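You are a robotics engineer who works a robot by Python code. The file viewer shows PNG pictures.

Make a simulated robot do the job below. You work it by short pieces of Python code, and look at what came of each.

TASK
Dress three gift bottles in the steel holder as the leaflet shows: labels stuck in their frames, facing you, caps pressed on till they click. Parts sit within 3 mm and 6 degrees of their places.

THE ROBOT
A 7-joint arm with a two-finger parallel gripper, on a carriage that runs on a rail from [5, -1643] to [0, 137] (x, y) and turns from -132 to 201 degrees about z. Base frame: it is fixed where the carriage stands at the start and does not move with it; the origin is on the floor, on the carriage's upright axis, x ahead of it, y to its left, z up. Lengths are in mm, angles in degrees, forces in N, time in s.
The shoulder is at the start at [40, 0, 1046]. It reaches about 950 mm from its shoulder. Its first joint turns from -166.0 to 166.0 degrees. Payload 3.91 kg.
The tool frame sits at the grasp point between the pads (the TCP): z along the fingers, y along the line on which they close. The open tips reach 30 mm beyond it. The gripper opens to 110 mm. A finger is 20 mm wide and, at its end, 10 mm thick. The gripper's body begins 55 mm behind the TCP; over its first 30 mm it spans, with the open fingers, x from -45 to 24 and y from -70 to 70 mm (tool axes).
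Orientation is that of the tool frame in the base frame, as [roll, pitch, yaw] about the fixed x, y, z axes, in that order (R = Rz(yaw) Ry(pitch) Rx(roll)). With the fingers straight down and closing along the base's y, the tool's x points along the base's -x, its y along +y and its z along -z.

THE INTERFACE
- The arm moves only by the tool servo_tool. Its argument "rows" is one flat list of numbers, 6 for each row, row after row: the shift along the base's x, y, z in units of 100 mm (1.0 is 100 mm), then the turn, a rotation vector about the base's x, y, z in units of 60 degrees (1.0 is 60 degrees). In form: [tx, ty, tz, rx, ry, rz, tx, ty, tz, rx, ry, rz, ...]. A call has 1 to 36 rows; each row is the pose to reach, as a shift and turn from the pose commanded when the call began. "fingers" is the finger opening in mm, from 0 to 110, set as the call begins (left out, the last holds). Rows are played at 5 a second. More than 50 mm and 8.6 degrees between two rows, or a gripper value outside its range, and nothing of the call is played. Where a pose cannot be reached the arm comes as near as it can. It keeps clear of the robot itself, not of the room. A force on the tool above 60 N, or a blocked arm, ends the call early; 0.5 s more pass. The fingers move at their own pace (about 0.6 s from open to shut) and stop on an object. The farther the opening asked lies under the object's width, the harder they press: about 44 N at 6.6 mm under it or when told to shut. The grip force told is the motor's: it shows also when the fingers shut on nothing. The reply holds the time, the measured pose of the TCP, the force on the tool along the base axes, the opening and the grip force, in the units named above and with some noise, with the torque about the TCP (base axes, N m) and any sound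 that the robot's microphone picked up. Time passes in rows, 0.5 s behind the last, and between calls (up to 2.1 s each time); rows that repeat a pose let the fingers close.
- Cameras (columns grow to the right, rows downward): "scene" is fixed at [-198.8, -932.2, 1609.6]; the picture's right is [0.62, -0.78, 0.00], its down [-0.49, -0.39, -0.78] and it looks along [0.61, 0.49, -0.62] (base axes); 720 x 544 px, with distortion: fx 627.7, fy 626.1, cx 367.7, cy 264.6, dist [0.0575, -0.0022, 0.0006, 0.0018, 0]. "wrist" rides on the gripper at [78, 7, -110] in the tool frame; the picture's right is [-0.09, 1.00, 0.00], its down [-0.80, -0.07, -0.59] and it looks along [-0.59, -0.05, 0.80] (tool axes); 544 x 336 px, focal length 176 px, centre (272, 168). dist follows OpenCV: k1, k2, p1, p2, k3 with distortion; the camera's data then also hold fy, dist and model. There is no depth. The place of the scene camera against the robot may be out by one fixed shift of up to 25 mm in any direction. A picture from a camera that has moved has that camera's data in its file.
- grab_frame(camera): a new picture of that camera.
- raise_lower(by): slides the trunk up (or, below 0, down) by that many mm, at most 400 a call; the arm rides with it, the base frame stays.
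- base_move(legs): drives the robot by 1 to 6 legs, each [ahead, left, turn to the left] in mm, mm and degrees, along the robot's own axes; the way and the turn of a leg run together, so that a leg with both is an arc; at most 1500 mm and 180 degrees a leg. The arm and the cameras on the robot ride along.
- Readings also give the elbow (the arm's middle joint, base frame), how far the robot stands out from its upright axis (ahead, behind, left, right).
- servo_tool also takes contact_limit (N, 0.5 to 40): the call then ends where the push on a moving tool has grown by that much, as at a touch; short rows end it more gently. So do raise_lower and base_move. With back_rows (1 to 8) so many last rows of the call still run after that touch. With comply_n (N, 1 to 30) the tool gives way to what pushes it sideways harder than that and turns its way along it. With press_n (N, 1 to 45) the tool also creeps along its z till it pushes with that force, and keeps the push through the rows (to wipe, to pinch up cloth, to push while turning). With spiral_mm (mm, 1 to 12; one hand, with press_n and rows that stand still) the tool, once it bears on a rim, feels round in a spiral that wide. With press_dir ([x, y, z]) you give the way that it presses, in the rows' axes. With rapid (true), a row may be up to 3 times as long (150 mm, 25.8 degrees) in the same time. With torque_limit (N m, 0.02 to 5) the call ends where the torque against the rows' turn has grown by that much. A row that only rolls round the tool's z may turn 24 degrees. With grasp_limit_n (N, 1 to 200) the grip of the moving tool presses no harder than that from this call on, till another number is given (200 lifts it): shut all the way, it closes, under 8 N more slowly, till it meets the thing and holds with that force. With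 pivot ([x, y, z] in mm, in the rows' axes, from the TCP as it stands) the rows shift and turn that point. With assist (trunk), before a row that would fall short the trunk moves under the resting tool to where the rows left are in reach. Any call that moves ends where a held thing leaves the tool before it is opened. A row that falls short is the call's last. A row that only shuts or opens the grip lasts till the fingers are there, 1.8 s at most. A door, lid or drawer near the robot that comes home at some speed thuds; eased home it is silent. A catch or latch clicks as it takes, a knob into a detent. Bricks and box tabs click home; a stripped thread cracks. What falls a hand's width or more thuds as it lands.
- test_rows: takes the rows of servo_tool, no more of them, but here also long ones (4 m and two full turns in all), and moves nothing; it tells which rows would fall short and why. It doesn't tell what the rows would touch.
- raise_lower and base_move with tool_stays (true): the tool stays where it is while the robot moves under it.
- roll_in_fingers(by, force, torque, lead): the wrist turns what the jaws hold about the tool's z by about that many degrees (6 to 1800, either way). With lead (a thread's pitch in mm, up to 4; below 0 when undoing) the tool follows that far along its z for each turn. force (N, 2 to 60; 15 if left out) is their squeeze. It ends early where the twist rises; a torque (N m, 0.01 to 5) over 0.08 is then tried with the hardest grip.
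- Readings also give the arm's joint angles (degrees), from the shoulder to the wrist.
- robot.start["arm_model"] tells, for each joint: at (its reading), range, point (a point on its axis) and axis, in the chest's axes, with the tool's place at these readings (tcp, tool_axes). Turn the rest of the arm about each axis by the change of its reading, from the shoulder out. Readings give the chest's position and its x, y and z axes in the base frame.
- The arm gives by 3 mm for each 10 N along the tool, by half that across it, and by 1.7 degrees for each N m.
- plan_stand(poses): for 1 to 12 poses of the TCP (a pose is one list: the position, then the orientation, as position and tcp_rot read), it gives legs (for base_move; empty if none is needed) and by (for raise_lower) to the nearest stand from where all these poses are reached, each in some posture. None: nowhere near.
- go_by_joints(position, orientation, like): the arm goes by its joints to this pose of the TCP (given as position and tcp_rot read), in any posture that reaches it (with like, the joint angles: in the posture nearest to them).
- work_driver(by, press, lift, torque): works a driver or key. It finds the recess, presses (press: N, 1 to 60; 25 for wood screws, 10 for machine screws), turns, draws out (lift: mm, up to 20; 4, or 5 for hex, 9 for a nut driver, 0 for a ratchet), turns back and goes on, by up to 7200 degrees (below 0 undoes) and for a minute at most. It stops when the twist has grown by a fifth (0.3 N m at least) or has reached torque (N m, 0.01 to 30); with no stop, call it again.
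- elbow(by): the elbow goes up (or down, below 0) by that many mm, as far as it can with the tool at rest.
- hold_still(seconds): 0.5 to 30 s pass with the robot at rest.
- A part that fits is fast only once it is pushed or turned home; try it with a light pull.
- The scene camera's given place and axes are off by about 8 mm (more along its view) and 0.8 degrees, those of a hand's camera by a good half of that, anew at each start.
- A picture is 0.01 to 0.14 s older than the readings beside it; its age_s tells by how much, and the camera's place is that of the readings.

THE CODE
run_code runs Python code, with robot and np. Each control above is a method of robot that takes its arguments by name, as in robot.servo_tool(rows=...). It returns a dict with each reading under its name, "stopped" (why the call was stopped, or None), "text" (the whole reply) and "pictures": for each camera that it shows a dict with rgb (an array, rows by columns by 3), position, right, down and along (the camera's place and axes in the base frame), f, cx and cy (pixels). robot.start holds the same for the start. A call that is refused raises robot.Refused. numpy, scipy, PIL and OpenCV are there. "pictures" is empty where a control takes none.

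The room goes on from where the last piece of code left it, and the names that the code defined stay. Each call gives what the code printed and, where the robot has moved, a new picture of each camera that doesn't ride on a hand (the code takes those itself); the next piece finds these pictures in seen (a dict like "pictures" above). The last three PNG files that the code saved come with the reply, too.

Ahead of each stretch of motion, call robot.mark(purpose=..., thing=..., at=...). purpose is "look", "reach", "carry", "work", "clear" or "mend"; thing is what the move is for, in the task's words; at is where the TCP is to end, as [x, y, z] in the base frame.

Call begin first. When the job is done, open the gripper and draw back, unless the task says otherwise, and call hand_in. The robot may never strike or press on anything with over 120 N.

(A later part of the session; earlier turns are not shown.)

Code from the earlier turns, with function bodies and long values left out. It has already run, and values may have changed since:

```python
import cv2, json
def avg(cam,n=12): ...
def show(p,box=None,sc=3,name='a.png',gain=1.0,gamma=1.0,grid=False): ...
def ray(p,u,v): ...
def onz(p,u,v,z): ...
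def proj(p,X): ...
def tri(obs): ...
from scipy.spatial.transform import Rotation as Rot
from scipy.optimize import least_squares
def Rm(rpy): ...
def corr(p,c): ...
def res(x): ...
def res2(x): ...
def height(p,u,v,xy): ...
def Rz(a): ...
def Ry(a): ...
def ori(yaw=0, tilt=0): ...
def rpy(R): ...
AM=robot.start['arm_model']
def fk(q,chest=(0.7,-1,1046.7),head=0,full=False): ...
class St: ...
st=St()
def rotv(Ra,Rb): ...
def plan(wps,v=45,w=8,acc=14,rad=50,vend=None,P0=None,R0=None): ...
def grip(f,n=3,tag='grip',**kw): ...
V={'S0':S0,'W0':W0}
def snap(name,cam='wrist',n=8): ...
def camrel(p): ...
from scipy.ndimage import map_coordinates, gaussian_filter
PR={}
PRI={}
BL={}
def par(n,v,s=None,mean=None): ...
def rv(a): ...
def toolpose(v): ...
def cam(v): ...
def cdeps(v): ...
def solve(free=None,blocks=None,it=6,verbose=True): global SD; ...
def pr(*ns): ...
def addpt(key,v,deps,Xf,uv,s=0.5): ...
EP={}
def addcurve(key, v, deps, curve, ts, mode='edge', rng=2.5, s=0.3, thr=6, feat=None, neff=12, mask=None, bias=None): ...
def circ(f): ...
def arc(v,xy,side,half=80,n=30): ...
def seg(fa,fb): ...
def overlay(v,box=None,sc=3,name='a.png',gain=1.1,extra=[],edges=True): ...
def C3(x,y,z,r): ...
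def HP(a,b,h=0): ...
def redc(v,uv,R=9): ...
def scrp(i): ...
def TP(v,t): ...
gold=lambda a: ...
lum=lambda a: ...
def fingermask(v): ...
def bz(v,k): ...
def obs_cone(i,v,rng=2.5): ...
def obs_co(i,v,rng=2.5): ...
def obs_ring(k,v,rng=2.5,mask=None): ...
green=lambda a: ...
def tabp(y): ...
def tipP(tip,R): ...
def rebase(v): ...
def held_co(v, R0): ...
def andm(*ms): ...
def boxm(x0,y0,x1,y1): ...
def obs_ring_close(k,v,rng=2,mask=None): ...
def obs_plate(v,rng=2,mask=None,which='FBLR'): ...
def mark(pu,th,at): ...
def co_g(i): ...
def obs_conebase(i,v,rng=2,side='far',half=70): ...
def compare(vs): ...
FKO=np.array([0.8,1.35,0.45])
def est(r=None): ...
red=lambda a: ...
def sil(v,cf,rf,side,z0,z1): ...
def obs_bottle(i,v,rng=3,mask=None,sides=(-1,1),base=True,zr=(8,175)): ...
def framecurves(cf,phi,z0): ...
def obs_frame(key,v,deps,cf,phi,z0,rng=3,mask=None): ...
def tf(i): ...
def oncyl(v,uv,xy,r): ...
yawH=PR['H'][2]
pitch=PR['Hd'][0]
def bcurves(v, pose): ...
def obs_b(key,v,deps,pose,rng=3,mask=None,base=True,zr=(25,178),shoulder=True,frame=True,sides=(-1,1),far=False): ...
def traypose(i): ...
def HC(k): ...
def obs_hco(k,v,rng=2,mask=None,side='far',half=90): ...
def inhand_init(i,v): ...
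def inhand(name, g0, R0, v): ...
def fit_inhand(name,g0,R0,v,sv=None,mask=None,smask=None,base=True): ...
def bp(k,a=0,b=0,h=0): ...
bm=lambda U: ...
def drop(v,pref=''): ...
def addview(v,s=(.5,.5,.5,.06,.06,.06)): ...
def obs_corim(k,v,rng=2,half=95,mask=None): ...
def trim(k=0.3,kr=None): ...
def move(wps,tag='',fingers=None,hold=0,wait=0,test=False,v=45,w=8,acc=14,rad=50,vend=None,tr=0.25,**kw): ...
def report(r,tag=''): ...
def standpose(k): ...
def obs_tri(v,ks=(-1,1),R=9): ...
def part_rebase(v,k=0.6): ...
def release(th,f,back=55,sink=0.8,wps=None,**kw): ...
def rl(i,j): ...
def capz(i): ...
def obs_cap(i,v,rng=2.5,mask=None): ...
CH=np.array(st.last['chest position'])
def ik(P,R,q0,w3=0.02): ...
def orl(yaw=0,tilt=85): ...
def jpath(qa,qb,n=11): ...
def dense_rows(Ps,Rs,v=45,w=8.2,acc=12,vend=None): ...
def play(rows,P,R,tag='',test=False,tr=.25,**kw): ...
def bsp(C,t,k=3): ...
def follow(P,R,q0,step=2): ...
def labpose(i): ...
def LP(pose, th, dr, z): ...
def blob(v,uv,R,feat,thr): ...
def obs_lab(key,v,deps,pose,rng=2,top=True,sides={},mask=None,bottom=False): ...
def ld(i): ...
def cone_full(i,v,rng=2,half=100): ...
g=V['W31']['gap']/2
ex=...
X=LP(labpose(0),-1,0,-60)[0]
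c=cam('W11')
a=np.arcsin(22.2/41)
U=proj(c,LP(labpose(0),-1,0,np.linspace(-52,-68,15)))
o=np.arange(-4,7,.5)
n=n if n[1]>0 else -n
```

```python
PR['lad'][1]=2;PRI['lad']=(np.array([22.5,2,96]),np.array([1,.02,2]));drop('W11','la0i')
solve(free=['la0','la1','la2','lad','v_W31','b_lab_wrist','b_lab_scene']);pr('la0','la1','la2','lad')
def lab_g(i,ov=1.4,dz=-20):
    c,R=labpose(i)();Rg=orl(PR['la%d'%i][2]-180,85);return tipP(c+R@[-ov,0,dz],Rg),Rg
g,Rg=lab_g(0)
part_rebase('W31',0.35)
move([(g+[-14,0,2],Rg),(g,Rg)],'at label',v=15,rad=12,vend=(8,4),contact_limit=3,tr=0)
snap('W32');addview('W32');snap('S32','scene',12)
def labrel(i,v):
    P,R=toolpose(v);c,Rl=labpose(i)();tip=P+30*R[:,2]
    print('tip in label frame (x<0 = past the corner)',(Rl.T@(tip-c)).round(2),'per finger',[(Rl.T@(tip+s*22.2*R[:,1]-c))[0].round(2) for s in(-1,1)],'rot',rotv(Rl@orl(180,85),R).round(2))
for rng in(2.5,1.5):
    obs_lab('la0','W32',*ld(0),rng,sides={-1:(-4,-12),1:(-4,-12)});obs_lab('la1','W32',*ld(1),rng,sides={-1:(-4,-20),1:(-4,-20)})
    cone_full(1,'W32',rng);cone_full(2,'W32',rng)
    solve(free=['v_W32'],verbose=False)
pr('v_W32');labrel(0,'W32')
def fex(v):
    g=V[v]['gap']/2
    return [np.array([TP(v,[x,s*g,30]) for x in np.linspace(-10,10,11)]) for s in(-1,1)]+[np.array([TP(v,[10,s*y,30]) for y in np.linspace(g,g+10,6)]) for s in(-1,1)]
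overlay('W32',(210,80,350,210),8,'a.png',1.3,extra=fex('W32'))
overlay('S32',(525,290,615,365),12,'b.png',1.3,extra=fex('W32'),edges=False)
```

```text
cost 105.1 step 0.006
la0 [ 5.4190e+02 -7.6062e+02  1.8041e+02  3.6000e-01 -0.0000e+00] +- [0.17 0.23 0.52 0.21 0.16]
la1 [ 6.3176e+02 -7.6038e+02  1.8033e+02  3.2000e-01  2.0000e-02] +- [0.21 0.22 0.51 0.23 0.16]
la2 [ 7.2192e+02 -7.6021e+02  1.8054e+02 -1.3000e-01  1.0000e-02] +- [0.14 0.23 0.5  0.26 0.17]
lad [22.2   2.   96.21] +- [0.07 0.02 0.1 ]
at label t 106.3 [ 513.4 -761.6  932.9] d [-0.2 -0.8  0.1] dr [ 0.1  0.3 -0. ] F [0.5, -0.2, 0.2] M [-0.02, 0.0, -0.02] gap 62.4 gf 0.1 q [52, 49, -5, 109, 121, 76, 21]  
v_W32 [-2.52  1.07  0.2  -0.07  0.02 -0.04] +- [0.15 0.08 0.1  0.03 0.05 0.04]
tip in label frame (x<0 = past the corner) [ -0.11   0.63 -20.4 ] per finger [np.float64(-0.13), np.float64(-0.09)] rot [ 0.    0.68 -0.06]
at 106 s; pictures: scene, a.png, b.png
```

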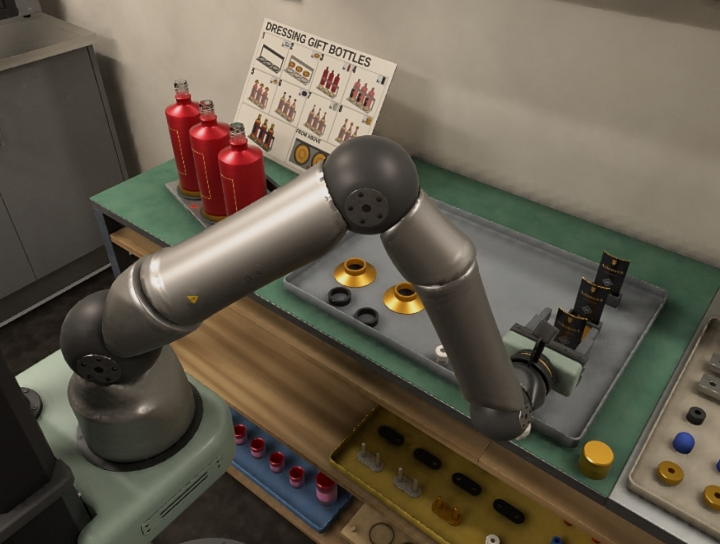

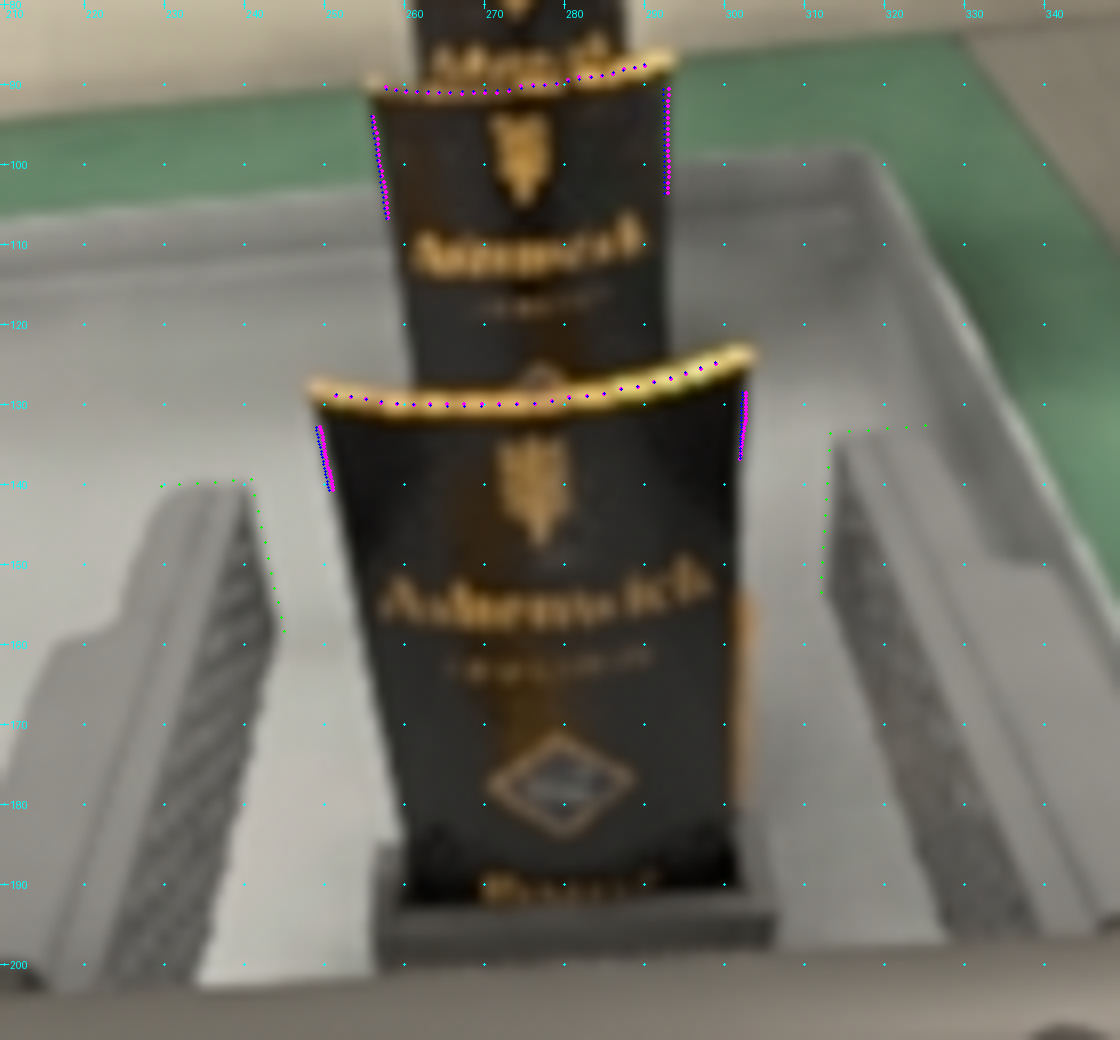

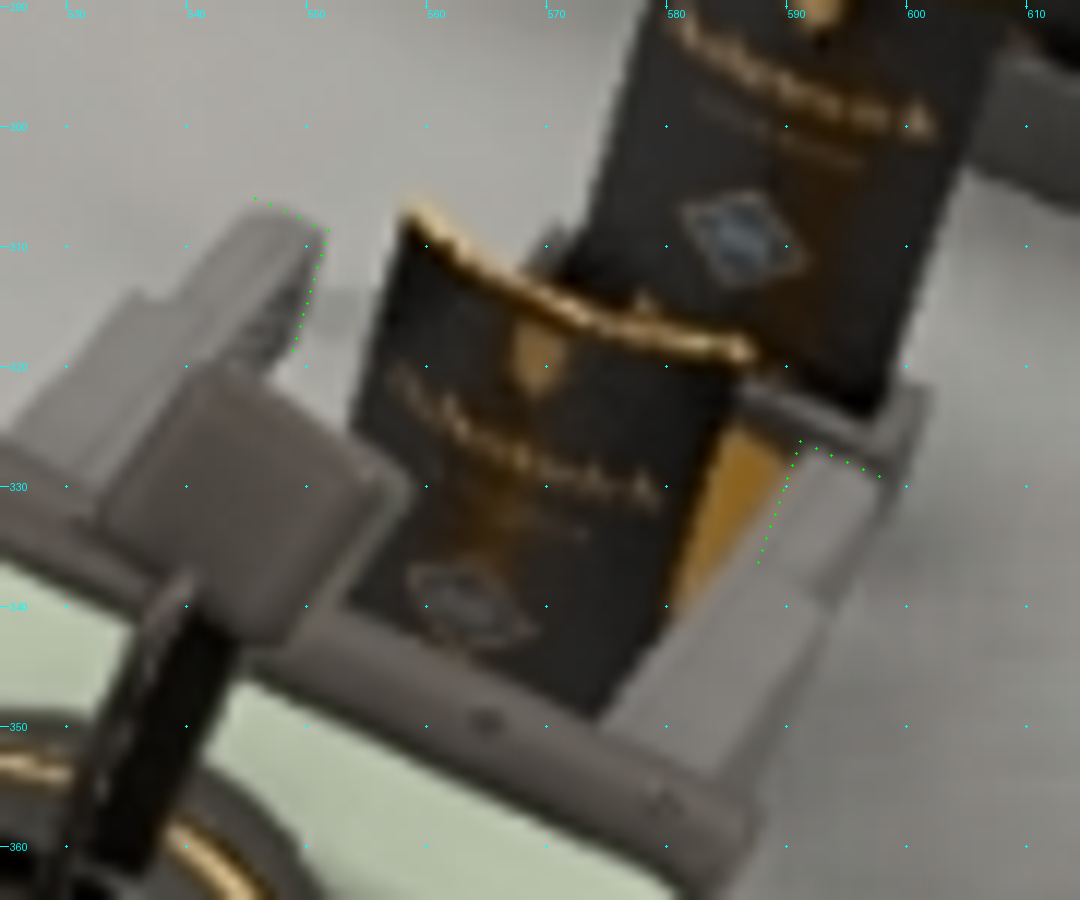

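```python
par('fg',[0.3,10,30],[.6,.3,.25])
V['W0']['gap']=110.3
def obs_fing(v,rng=1.6,ss=(-1,1),top=True,zlo=-5):
    g=V[v]['gap']/2
    def T(pts): P,R=toolpose(v);return P+pts@R.T
    for s in ss:
        addcurve('fl%d'%s,v,['fg'],lambda t,s=s:T(np.c_[-PR['fg'][1]+0*t,s*(g+PR['fg'][0])+0*t,25+(zlo-25)*t]),np.linspace(0,1,20),'edge',rng,thr=3,neff=3,s=.25)
        addcurve('ft%d'%s,v,['fg'],lambda t,s=s:T(np.c_[-7+13*t,s*(g+PR['fg'][0])+0*t,PR['fg'][2]+0*t]),np.linspace(0,1,12),'edge',rng,thr=3,neff=3,s=.25)
        if top: addcurve('fu%d'%s,v,['fg'],lambda t,s=s:T(np.c_[PR['fg'][1]+0*t,s*(g+2+4*t),PR['fg'][2]+0*t]),np.linspace(0,1,6),'edge',rng,thr=3,neff=1,s=.4)
for k in [k for k in BL if k.startswith('tip') and k.endswith('W0')]: BL.pop(k)
obs_fing('W31',ss=(-1,));obs_fing('W31',ss=(1,),top=False);obs_fing('W32',ss=(-1,));obs_fing('W32',ss=(1,),top=False);obs_fing('W27',top=True);obs_fing('W23',top=False);obs_fing('W11',top=False,zlo=10);obs_fing('W0',top=False,zlo=10);obs_fing('W2',ss=(1,),zlo=10);obs_fing('W7',ss=(1,),zlo=5)
# joint based priors for the early views
for v in ['W1','W2','W3','W4','W5','W6','W7','W8','W9','W10','W11','W12','W13','W14','W15','W16','W17','W19']:
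    r=[l[3] for l in st.log if np.allclose(l[3]['position'],V[v]['read'][0])][-1];PRI['v_'+v]=(np.r_[est(r)-V[v]['read'][0],0,0,0],np.array([.5,.5,.5,.06,.06,.06]))
for k in [k for k in BL if k.startswith(('hb','held'))]: BL.pop(k);EP.pop(k,None)
def darkblob(v,uv,R=2):
    a=lum(V[v]['rgb']);u0,v0=int(round(uv[0])),int(round(uv[1]));s=a[v0-R:v0+R+1,u0-R:u0+R+1];w=np.clip(np.median(s)-s-2,0,None);yy,xx=np.mgrid[-R:R+1,-R:R+1]
    return np.array([u0+(xx*w).sum()/w.sum(),v0+(yy*w).sum()/w.sum()])
for sv,wv in[('S31','W31'),('S32','W32')]:
    for i in(0,2,3):
        f=lambda i=i,wv=wv:TP(wv,scrp(i));uv=proj(cam(sv),f())[0];b=darkblob(sv,uv);print(sv,i,uv.round(2),b.round(2));addpt('scr%d'%i,sv,['scr','v_'+wv],f,b,0.35)
import time;t0=time.time();solve(it=4);print(time.time()-t0)
pr('cs','cw','pp','fg','scr','H','ztray','la0','la1','la2','lad','v_W31','v_W32');labrel(0,'W32')
for v in['W31','W32']: print(v,(PR['v_'+v]-PRI['v_'+v][0]).round(2))
print({k:np.round(np.mean(BL[k][1]())*.25,2) for k in BL if k[:2] in('fl','ft','fu')})
```

```text
S31 0 [509.66 328.04] [509.44 328.11]
S31 2 [558.31 351.56] [557.6  352.56]
S31 3 [573.29 358.8 ] [572.32 359.77]
S32 0 [518.19 327.41] [518.49 327.58]
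S32 2 [565.11 349.74] [564.75 350.33]
S32 3 [579.51 356.59] [578.66 358.09]
cost 1061.4 step 0.096
11.611154317855835
cs [ 1.91 11.27 -4.88 -0.14  0.98  0.03] +- [0.82 0.75 0.63 0.05 0.04 0.02]
cw [ 2.19 -4.86  1.88 -0.46 -0.18 -0.09] +- [0.17 0.08 0.28 0.04 0.03 0.02]
pp [-0.7  -0.37 -0.46 -0.42] +- [0.1  0.16 0.29 0.29]
fg [ 0.93  9.72 30.15] +- [0.07 0.1  0.21]
scr [ 22.5   25.38  46.19 -63.61] +- [0.28 0.13 0.2  0.33]
H [481.51 -35.64 -15.69 862.64] +- [0.25 0.17 0.04 0.3 ]
ztray [855.2] +- [0.29]
la0 [ 5.4138e+02 -7.6090e+02  1.8080e+02  1.6000e-01 -2.0000e-02] +- [0.33 0.28 0.5  0.2  0.15]
la1 [ 6.3109e+02 -7.6071e+02  1.8041e+02  2.3000e-01  2.0000e-02] +- [0.37 0.3  0.49 0.23 0.15]
la2 [ 7.2136e+02 -7.6035e+02  1.8095e+02 -6.0000e-02  6.0000e-02] +- [0.38 0.33 0.51 0.27 0.17]
lad [22.16  2.   96.27] +- [0.05 0.02 0.16]
v_W31 [-0.28  0.39 -0.13  0.06  0.07 -0.14] +- [0.29 0.25 0.27 0.03 0.05 0.04]
v_W32 [-1.8   1.01  0.75 -0.05 -0.02 -0.05] +- [0.26 0.25 0.25 0.04 0.05 0.04]
tip in label frame (x<0 = past the corner) [ -1.43   0.43 -21.19] per finger [np.float64(-1.6), np.float64(-1.25)] rot [ 0.    0.45 -0.45]
W31 [ 0.2  -0.46 -0.05  0.06  0.07 -0.14]
W32 [-0.36  0.14  0.18 -0.05 -0.02 -0.05]
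{'fl-1@W31': np.float64(0.07), 'ft-1@W31': np.float64(-0.01), 'fu-1@W31': np.float64(0.0), 'fl1@W31': np.float64(-0.14), 'ft1@W31': np.float64(0.1), 'fl-1@W32': np.float64(0.04), 'ft-1@W32': np.float64(0.06), 'fu-1@W32': np.float64(0.06), 'fl1@W32': np.float64(-0.11), 'ft1@W32': np.float64(0.03), 'fl-1@W27': np.float64(-0.07), 'ft-1@W27': np.float64(0.11), 'fu-1@W27': np.float64(-0.31), 'fl1@W27': np.float64(0.06), 'ft1@W27': np.float64(-0.02), 'fu1@W27': np.float64(-0.14), 'fl-1@W23': np.float64(-0.13), 'ft-1@W23': np.float64(-0.13), 'fl1@W23': np.float64(0.2), 'ft1@W23': np.float64(-0.09), 'fl-1@W11': np.float64(-0.12), 'ft-1@W11': np.float64(0.09), 'fl1@W11': np.float64(0.26), 'ft1@W11': np.float64(0.0), 'fl-1@W0': np.float64(0.39), 'ft-1@W0': np.float64(-0.43), 'fl1@W0': np.float64(-0.14), 'ft1@W0': np.float64(0.25), 'fl1@W2': np.float64(-0.02), 'ft1@W2': np.float64(0.08), 'fu1@W2': np.float64(-0.09), 'fl1@W7': np.float64(0.13), 'ft1@W7': np.float64(-0.15), 'fu1@W7': np.float64(-0.11)}
at 106 s; pictures: none, as the robot has not moved
```

```python
grip(30,2,grasp_limit_n=10)
snap('W33');addview('W33');snap('S33','scene',12)
overlay('W33',(210,100,350,210),8,'a.png',1.3,extra=[LP(labpose(0),np.linspace(-1,1,21),.5,0)]+[LP(labpose(0),s,0,np.linspace(0,-75,21)) for s in(-1,1)])
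show(V['S33'],(525,290,615,365),12,'b.png',1.3,.9)
```

```text
grip t 108.0 [ 512.7 -761.3  933.1] d [-0.8 -0.4  0.4] dr [ 0.3 -0.1 -0. ] F [-0.6, 0.2, 0.1] M [-0.03, -0.02, 0.01] gap 45.5 gf 11.7 q [52, 49, -5, 109, 121, 76, 21]  ['mean force: [0.22, 0.07, 0.03]']
at 108 s; pictures: scene, a.png, b.png
```

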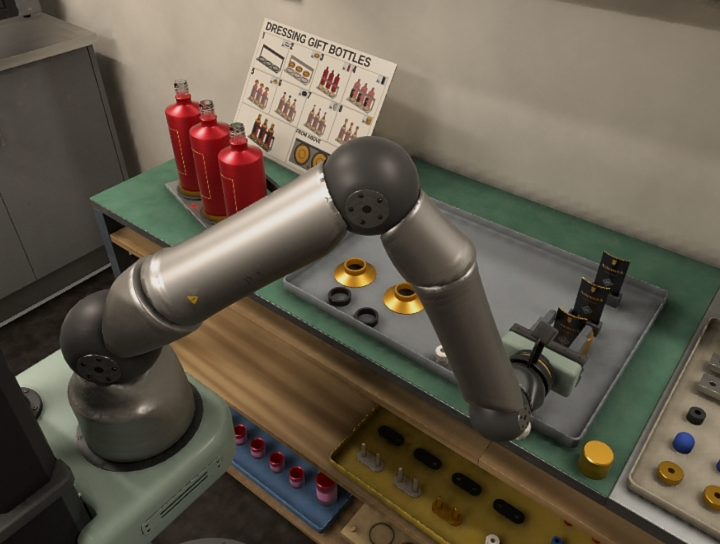

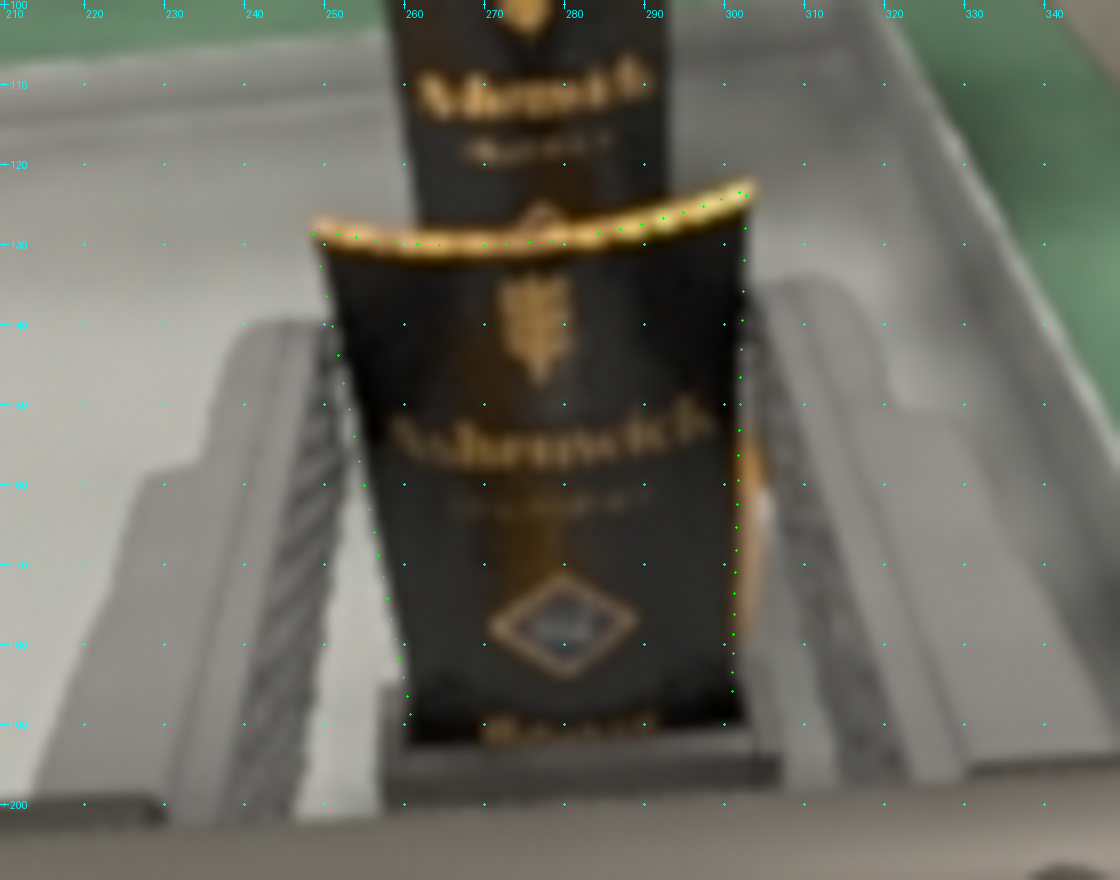

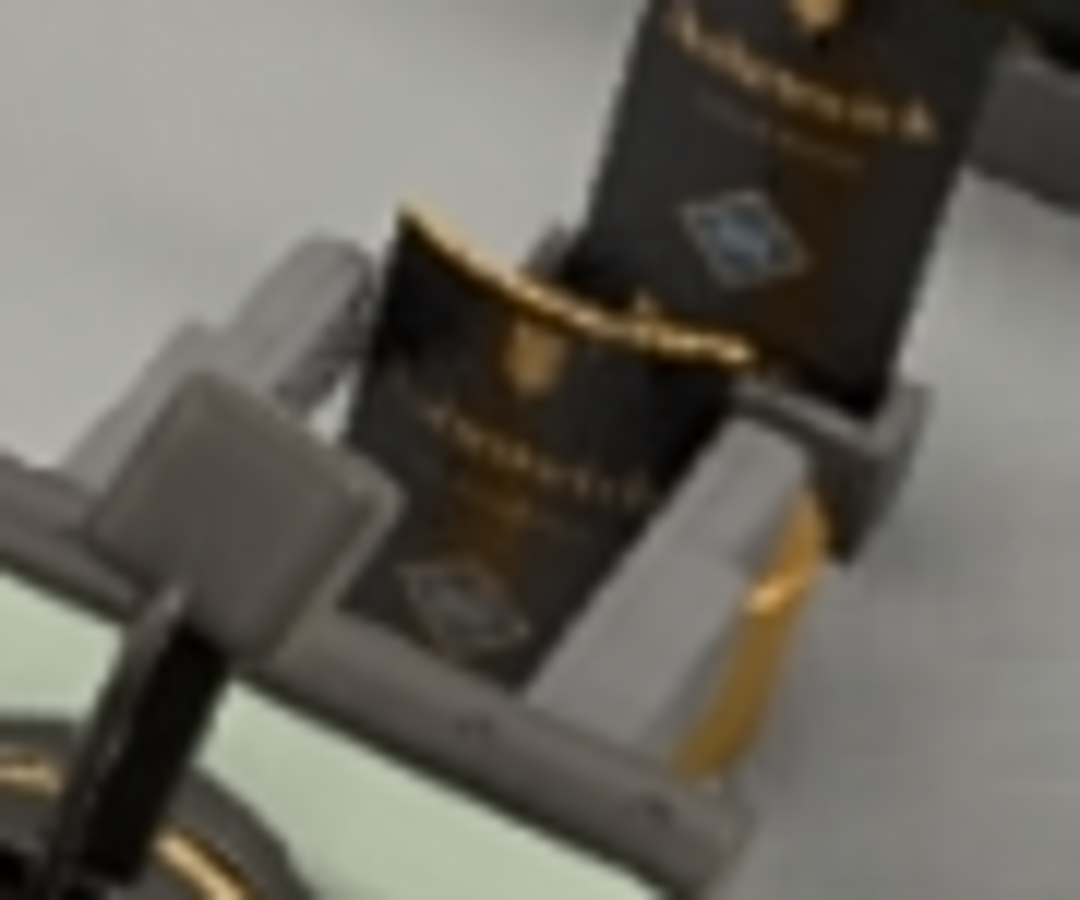

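```python
mark('carry','first label',tipP(HP(-34,pitch,135),orl(yawH,85)))
move([st.P+[0.3,0,38]],'lift',v=14,acc=5)
snap('W34');addview('W34')
def lab_inhand_init(i,v):
    P,R=toolpose(v);c,Rl=labpose(i)();return R.T@(c-P),R.T@Rl
def lab_inhand(name,c0,R0,v):
    def rel():
        d=PR[name];Rr=R0@rv(d[3:]);g=c0+R0@[0,0,-21]+R0@d[:3];return g-Rr@[0,0,-21],Rr
    def world():
        P,R=toolpose(v);c,Rr=rel();return P+R@c,R@Rr
    return rel,world
# logo position on the label from the standing views
gl=lambda a:a[...,2]*.6+a[...,1]*.4
def obs_logo(key,v,deps,pose,R=10):
    f=lambda:LP(pose,0,0,PR['logo'][0])[0];uv=proj(cam(v),f())[0]
    for k in range(2):
        a=gl(V[v]['rgb']);u0,v0=int(round(uv[0])),int(round(uv[1]));s=a[v0-R+2:v0+R-1,u0-R:u0+R+1];thr=np.percentile(s,30)+.35*(np.percentile(s,95)-np.percentile(s,30))
        m=(cv2.resize(s.astype(np.float32),None,fx=4,fy=4,interpolation=cv2.INTER_CUBIC)>thr).astype(np.uint8);n,lab,stt,cen=cv2.connectedComponentsWithStats(cv2.morphologyEx(m,cv2.MORPH_CLOSE,np.ones((7,7),np.uint8)))
        j=1+np.argmax(stt[1:,4]);hull=cv2.convexHull(np.argwhere(lab==j)[:,::-1].astype(np.int32));M=cv2.moments(hull)
        uv=np.array([(M['m10']/M['m00']+.5)/4-.5+u0-R,(M['m01']/M['m00']+.5)/4-.5+v0-R+2])
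    addpt(key+'logo',v,deps+['lad','logo'],f,uv,0.25);return uv
print(obs_logo('la0','W32',*ld(0),R=11),obs_logo('la0','W31',*ld(0),R=9));solve(free=['logo']);pr('logo')
def fit_lab(name,c0,R0,v,sides={-1:(-3,-9),1:(-3,-9)}):
    par(name,np.zeros(6),[.8,.5,.5,.5,2,1.5]);rel,world=lab_inhand(name,c0,R0,v)
    for rng in(2.5,1.5):
        obs_lab(name,v,[name],world,rng,sides=sides);obs_logo(name,v,[name],world,R=11)
        solve(free=[name],verbose=False)
    c,R=rel();tip=R.T@(np.array([0,0,30])-c);print(name,PR[name].round(2),'+-',SD[name].round(2),'tip in label',tip.round(2))
    return c,R
cl0,RL0=lab_inhand_init(0,'W32')
fit_lab('hl32',cl0,RL0,'W32');drop('W32','hl32');fit_lab('hl33',cl0,RL0,'W33')
cl,Rl=fit_lab('hl34',cl0,RL0,'W34')
overlay('W34',(210,100,350,210),8,'a.png',1.3,extra=[LP(lab_inhand('hl34',cl0,RL0,'W34')[1],s,0,np.linspace(0,-96,25)) for s in(-1,1)])
```

```text
lift t 109.4 [ 511.7 -760.5  970.9] d [-2.1  0.3  0.1] dr [ 0.3 -0.1 -0.1] F [0.6, 0.7, 0.6] M [-0.01, 0.01, 0.06] gap 45.4 gf 11.7 q [52, 44, -5, 110, 120, 74, 24]  
[279.60561932 177.52557023] [278.08510494 172.47853781]
cost 1.8 step 0.0
logo [-53.06 -10.  ] +- [0.27 5.  ]
hl32 [ 0.06  0.06  0.    0.05  0.05 -0.25] +- [0.33 0.09 0.25 0.33 0.45 1.05] tip in label [ -1.49   0.37 -21.19]
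hl33 [-0.22  0.31 -0.21  0.12 -0.56 -0.07] +- [0.34 0.09 0.25 0.34 0.46 1.06] tip in label [ -1.21   0.12 -20.96]
hl34 [-0.01  0.33 -0.08  0.24 -0.01 -0.07] +- [0.33 0.09 0.25 0.34 0.45 1.05] tip in label [ -1.41   0.1  -21.11]
at 109 s; pictures: scene, a.png
```

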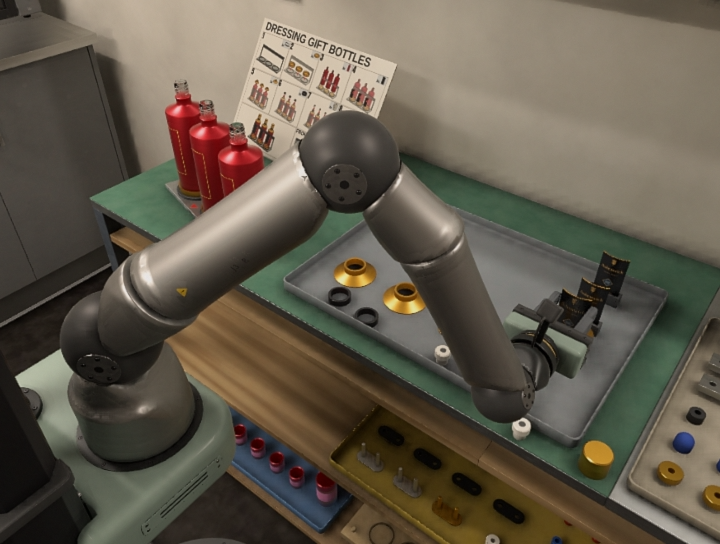

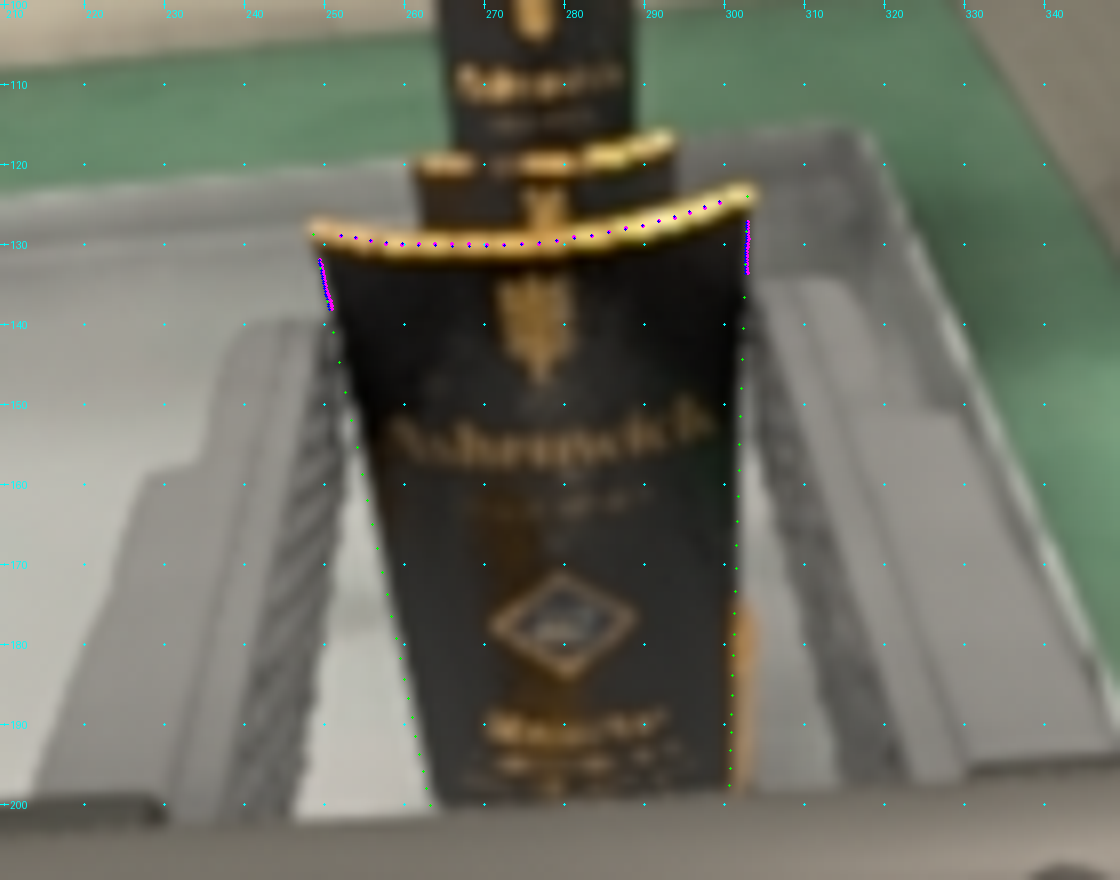

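```python
par('sb-1',[0,0,164],[2,2,5]);obs_tri('W30',R=6)
for rng in(3,1.5):
    obs_b('sb-1','W30',['sb-1','H','hbz'],standpose(-1),rng,base=False,mask=lambda U:U[:,0]<305);obs_b('sb0','W30',['sb0','H','hbz'],standpose(0),rng,base=False,sides=(),mask=lambda U:U[:,0]>312)
    obs_b('sb-1','S30',['sb-1','H','hbz'],standpose(-1),rng,base=False,shoulder=False,sides=(1,))
    solve(free=['sb-1','v_W30'],verbose=False)
pr('sb-1','sb0','sb1','hbz','v_W30','frd','H')
yawH=PR['H'][2];pitch=PR['Hd'][0];front=180+yawH;zt=PR['ztray'][0]
def lab_target(k,back=0,lean=0):
    c,R=standpose(k)();top=c+R@[np.sqrt(41**2-22.2**2)+back,0,(PR['frd'][1]+PR['frd'][2])/2+PR['lad'][2]/2]
    Rt=R@Rl.T;return top-Rt@cl,Rt
# fast fk
AX=np.array(AM['axis']);AX/=np.linalg.norm(AX,axis=1)[:,None];PT=np.array(AM['point']);Q0=np.array(AM['at'])
def fkv(Q):
    Q=np.atleast_2d(Q);n=len(Q);R=np.tile(np.eye(3),(n,1,1));t=np.zeros((n,3));pts=[]
    for j in range(7):
        pts.append(R@PT[j]+t);Ri=Rot.from_rotvec(AX[j]*np.radians(Q[:,j]-Q0[j])[:,None]).as_matrix()
        t=np.einsum('nij,nj->ni',R,PT[j]-Ri@PT[j])+t;R=R@Ri
    return R@AM['tcp']+t+CH+FKO,R@np.array(AM['tool_axes']).T,np.array(pts)+CH
HANDP=np.array([[0,0,30],[0,35,28],[0,-35,28],[22,0,32],[-76,22,25],[-76,-22,25],[0,70,-55],[0,-70,-55],[-45,0,-70],[-45,0,-105],[95,0,-110],[-45,0,-205],[0,45,-205],[0,-45,-205]],float)
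def clear_fn(X,labels=()):
    d=[X[...,2]-892]
    def cyl(c,r,top): 
        a=np.linalg.norm(X[...,:2]-c[:2],axis=-1)-r;b=X[...,2]-top;return np.where((a>0)&(b>0),np.hypot(a,b),np.maximum(a,b))
    for k in(-1,0,1): d+=[cyl(HP(0,k*pitch),39,1065),cyl(HP(0,k*pitch),20,1115)]
    d+=[cyl(HP(50,-175),10,987),cyl(HP(50,175),10,987),cyl(np.array([740,-215]),55,1135)]
    for i in labels: d.append(cyl(PR['la%d'%i],28,952))
    return np.min(d,0)
def jplan(qa,qb,init,labels=(),marg=45,hand=HANDP):
    ts=np.linspace(0,1,50);W=np.array([1,1,1,1,.4,.4,.3])
    def Qf(x): return bsp(np.vstack([qa,x.reshape(-1,7),qb]),ts)
    def f(x):
        Q=Qf(x);P,R,pts=fkv(Q);X=P[:,None]+np.einsum('nij,kj->nki',R,hand);c=clear_fn(X,labels)
        need=np.minimum(marg,np.minimum(c[0][None]+ts[:,None]*350,c[-1][None]+(1-ts[:,None])*250))
        tip=P+30*R[:,:,2]
        return np.r_[np.clip(need-c,0,None).ravel()*.6,(np.diff(Q,axis=0)*W).ravel()*1.0,np.diff(tip,axis=0).ravel()*.45,np.diff(tip,2,axis=0).ravel()*2,(np.diff(Q,2,axis=0)*W).ravel()*4,np.diff(R,axis=0).ravel()*35,
          np.clip(Q[:,3]-141,0,None),np.clip(np.abs(Q[:,6])-max(166,abs(qa[6]),abs(qb[6])),0,None),np.clip(np.abs(Q[:,5])-105,0,None),np.clip(np.abs(Q[:,4])-150,0,None),Q[:,2]*.1]
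    o=least_squares(f,np.array(init,float).ravel(),max_nfev=40);C=np.vstack([qa,o.x.reshape(-1,7),qb]);return C
def jrows(C,Pe,Re,**kw):
    ts=np.linspace(0,1,240);Q=bsp(C,ts);P,R,_=fkv(Q)
    dP0,dP1=st.P-P[0],Pe-P[-1];e0,e1=rotv(R[0],st.R),rotv(R[-1],Re)
    Ps=[p+dP0*(1-t)+dP1*t for p,t in zip(P,ts)];Rs=[rv(e0*(1-t)+e1*t)@r for r,t in zip(R,ts)]
    return dense_rows(Ps,Rs,**kw)
def jshow(C,labels=(),n=15):
    Q=bsp(C,np.linspace(0,1,n));P,R,pts=fkv(Q);c=clear_fn(P[:,None]+np.einsum('nij,kj->nki',R,HANDP),labels).min(1)
    for q,p,r,cc in zip(Q,P,R,c): print(q.round(0),'tip',(p+30*r[:,2]).round(0),'z',r[:,2].round(2),'clear',cc.round(0))
qa=np.array(st.last['joint angles']);Pe,Re=lab_target(1,30);qb,e=ik(Pe,Re,[-64,45,3,100,84,-88,142]);print(qb.round(0),e)
C=jplan(qa,qb,[[40,20,0,118,115,55,40],[15,0,0,125,100,0,90],[-35,5,3,135,85,-75,150],[-68,32,4,118,84,-88,148]],labels=(1,2))
jshow(C,(1,2));rows,P,R=jrows(C,Pe,Re);play(rows,P,R,test=True)
```

```text
sb-1 [  1.12  -0.83 165.55] +- [0.14 0.2  0.26]
sb0 [ -0.55   0.96 164.71] +- 
sb1 [ -0.24   0.39 162.55] +- 
hbz [3.41] +- 
v_W30 [ 0.16  1.14  1.72 -0.    0.07  0.06] +- [0.29 0.25 0.28 0.05 0.05 0.05]
frd [ 35.67  53.19 153.6 ] +- 
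H [481.51 -35.64 -15.69 862.64] +- 
[-66.  48.   6.  94.  89. -88. 141.] 0.0015473769017491862
[ 52.  44.  -5. 110. 120.  74.  24.] tip [ 542. -760.  968.] z [ 1.    0.01 -0.09] clear 1.0
[ 45.  30.  -7. 120. 115.  57.  32.] tip [ 531. -702.  988.] z [ 0.94 -0.   -0.34] clear 26.0
[ 37.  17.  -8. 128. 113.  38.  40.] tip [ 517. -641. 1000.] z [ 0.84 -0.06 -0.53] clear 47.0
[ 27.   7.  -7. 134. 112.  19.  48.] tip [ 499. -580. 1007.] z [ 0.74 -0.14 -0.66] clear 61.0
[ 16.  -0.  -4. 138. 114.   0.  56.] tip [ 477. -518. 1011.] z [ 0.63 -0.23 -0.74] clear 70.0
[  3.  -4.  -1. 140. 116. -17.  66.] tip [ 454. -455. 1012.] z [ 0.55 -0.3  -0.78] clear 74.0
[-10.  -5.   2. 141. 119. -32.  77.] tip [ 429. -390. 1010.] z [ 0.49 -0.37 -0.79] clear 74.0
[-23.  -4.   6. 141. 122. -45.  88.] tip [ 403. -326. 1010.] z [ 0.47 -0.43 -0.77] clear 64.0
[-35.   0.   8. 139. 123. -55. 100.] tip [ 379. -265. 1011.] z [ 0.49 -0.48 -0.73] clear 50.0
[-45.   5.  10. 135. 123. -64. 110.] tip [ 360. -205. 1014.] z [ 0.56 -0.5  -0.66] clear 43.0
[-54.  12.  11. 129. 120. -71. 120.] tip [ 354. -145. 1017.] z [ 0.64 -0.5  -0.58] clear 42.0
[-60.  19.  11. 123. 115. -77. 128.] tip [ 361.  -84. 1018.] z [ 0.74 -0.46 -0.49] clear 58.0
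[-63.  28.  10. 114. 108. -81. 134.] tip [ 382.  -21. 1016.] z [ 0.82 -0.41 -0.38] clear 51.0
[-65.  37.   8. 105.  99. -85. 139.] tip [ 413.   40. 1009.] z [ 0.9  -0.36 -0.25] clear 43.0
[-66.  48.   6.  94.  89. -88. 141.] tip [452.  94. 996.] z [ 0.95 -0.3  -0.09] clear 20.0
 25 rows every row is in reach
at 109 s; pictures: scene
```

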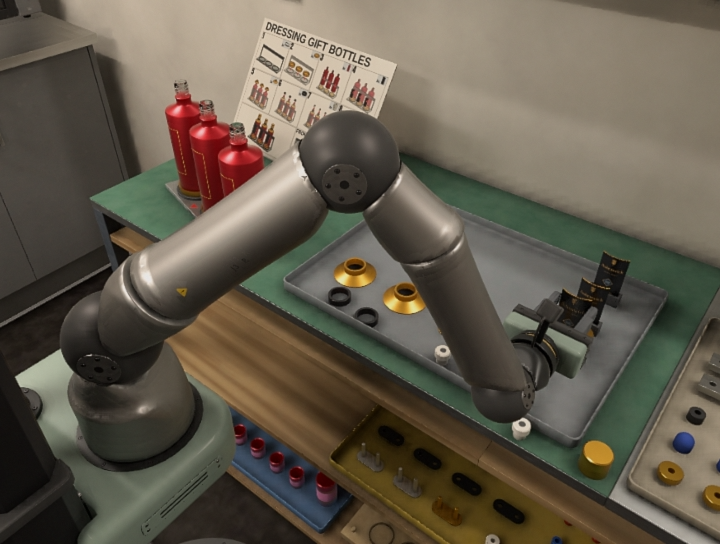

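```python
mark('carry','first label',lab_target(1)[0])
play(rows,P,R,'carry')
snap('W35');addview('W35');snap('S35','scene',12)
show(V['W35'],None,2.6,'a.png',1.2,0.85,grid=20)
```

```text
carry t 115.3 [424.  102.2 998. ] d [ 0.3 -1.  -1.3] dr [0.3 0.  0.1] F [-0.3, 0.1, -0.7] M [0.0, 0.04, 0.02] gap 45.5 gf 11.9 q [-56, 49, 20, 94, 82, -96, 141]
at 115 s; pictures: scene, a.png
```

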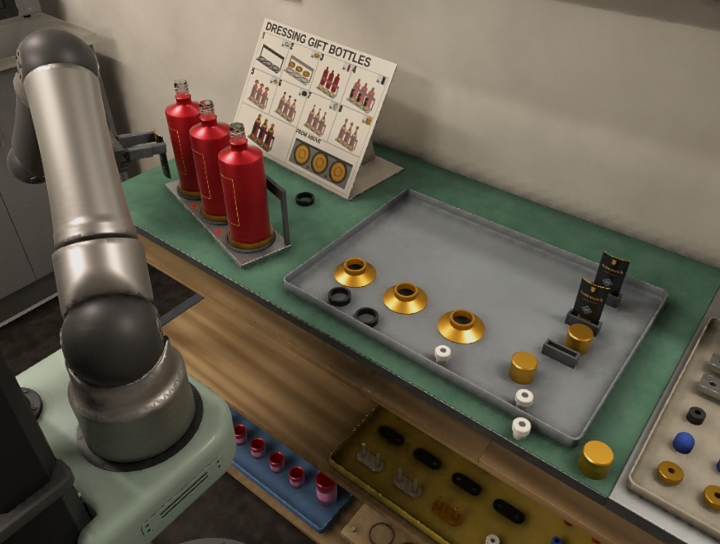

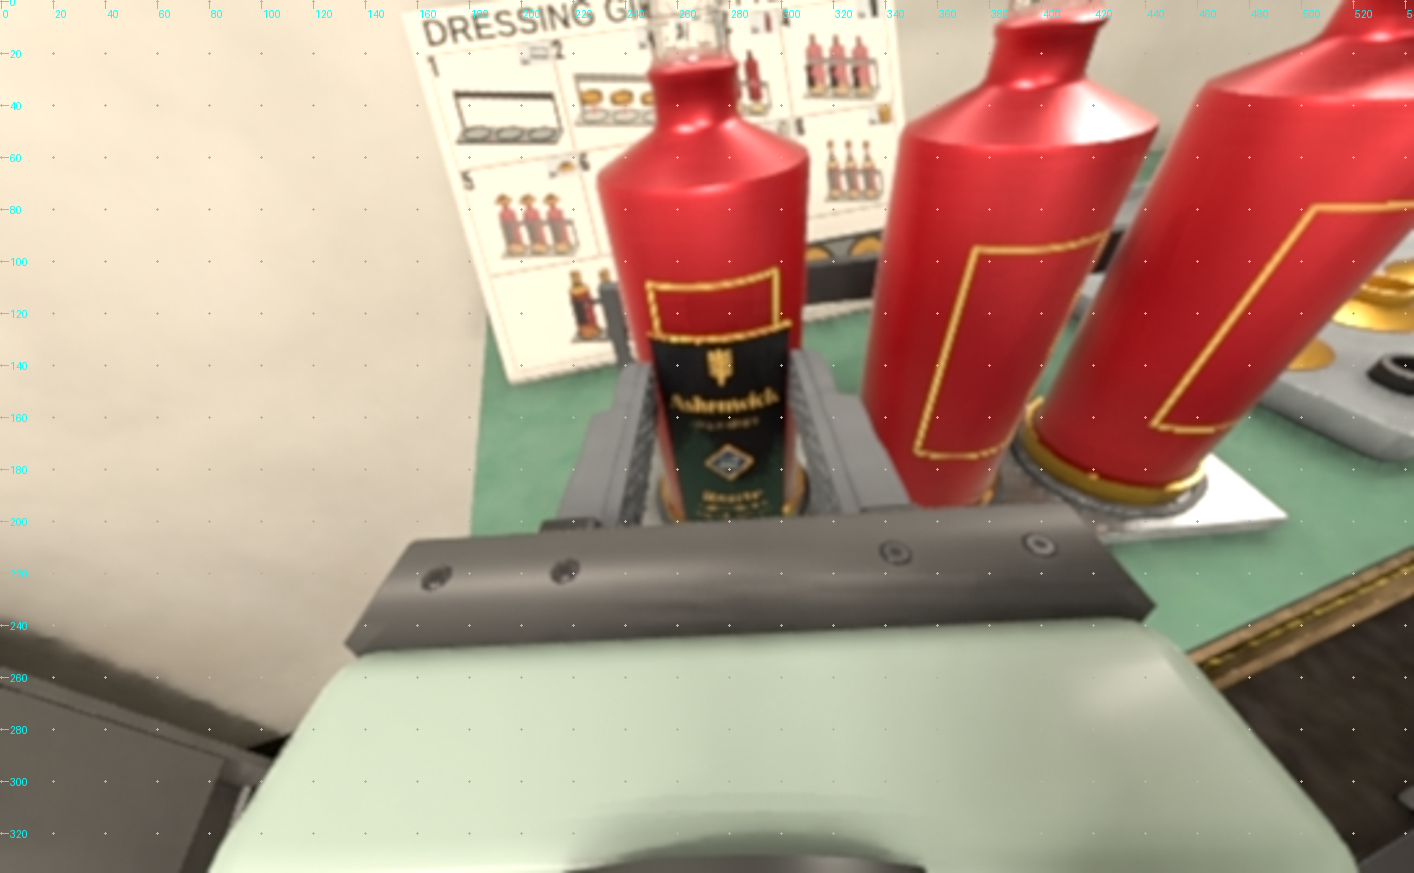

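```python
_gf=gaussian_filter
SM=[4]
def gaussian_filter(a,s):
    if isinstance(s,tuple) and s==(0,4,0): s=(0,SM[0],0)
    return _gf(a,s)
def obs_close(k,v,rng,mask=None,sides=(-1,1),zr=(25,178)):
    D=['sb%d'%k,'H','hbz']
    SM[0]=4;obs_b('sb%d'%k,v,D,standpose(k),rng,mask=mask,base=False,frame=False,sides=sides,zr=zr)
    SM[0]=10;obs_b('sb%d'%k,v,D,standpose(k),rng+1,mask=mask,base=False,shoulder=False,sides=());SM[0]=4
labm=boxm(244,118,310,210)
for rng in(2.5,1.5):
    obs_close(1,'W35',rng,labm);obs_close(0,'W35',rng,lambda U:~((U[:,0]>405)&(U[:,1]>100)));obs_close(-1,'W35',rng,None,sides=(1,))
    solve(free=['v_W35','sb1','sb0','sb-1','frd','hbz'])
solve(it=3)
pr('cw','H','sb-1','sb0','sb1','hbz','frd','bod','v_W35');print((PR['v_W35']-PRI['v_W35'][0]).round(2))
cl0,RL0=lab_inhand_init(0,'W32');cl,Rl=fit_lab('hl35',cl0,RL0,'W35')
def labvs(k,v,cl,Rl,pose=None):
    P,R=toolpose(v);c,Rb=(pose or standpose(k))();top=c+Rb@[np.sqrt(41**2-22.2**2),0,(PR['frd'][1]+PR['frd'][2])/2+PR['lad'][2]/2]
    print('label vs place: top',(Rb.T@(P+R@cl-top)).round(2),'bottom',(Rb.T@(P+R@(cl+Rl@[0,0,-96])-top)+[0,0,96]).round(2),'rot',(Rb.T@rotv(Rb,R@Rl)).round(2))
labvs(1,'W35',cl,Rl)
overlay('W35',(210,0,544,210),4.2,'a.png',1.0)
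overlay('S35',(110,100,230,210),9,'b.png',1.3,extra=[LP(lab_inhand('hl35',cl0,RL0,'W35')[1],np.linspace(-1,1,9),0,z) for z in(0,-96.3)],edges=False)
```

```text
cost 424.5 step 0.012
cost 422.8 step 0.01
cost 1209.8 step 0.034
cw [ 2.31 -4.88  1.81 -0.45 -0.17 -0.08] +- [0.16 0.08 0.25 0.04 0.03 0.02]
H [481.47 -35.64 -15.7  862.73] +- [0.24 0.16 0.04 0.27]
sb-1 [  1.2   -0.75 166.4 ] +- [0.2  0.23 0.18]
sb0 [ -0.63   0.91 165.42] +- [0.17 0.17 0.15]
sb1 [ -0.18   0.6  163.15] +- [0.19 0.17 0.17]
hbz [3.58] +- [0.24]
frd [ 35.29  53.14 153.53] +- [0.08 0.15 0.15]
bod [ 39.2  185.03] +- [0.04 0.17]
v_W35 [-0.51  0.69  1.    0.04 -0.06 -0.09] +- [0.26 0.23 0.26 0.04 0.05 0.05]
[-0.29  0.21  0.51  0.04 -0.06 -0.09]
hl35 [ 0.54  0.28  0.33  0.13  0.4  -0.52] +- [0.36 0.1  0.27 0.33 0.45 1.04] tip in label [ -2.01   0.09 -21.61]
label vs place: top [30.47  0.47 -0.55] bottom [29.9  -0.23 -0.55] rot [-0.43  0.34 -0.96]
at 115 s; pictures: a.png, b.png
```

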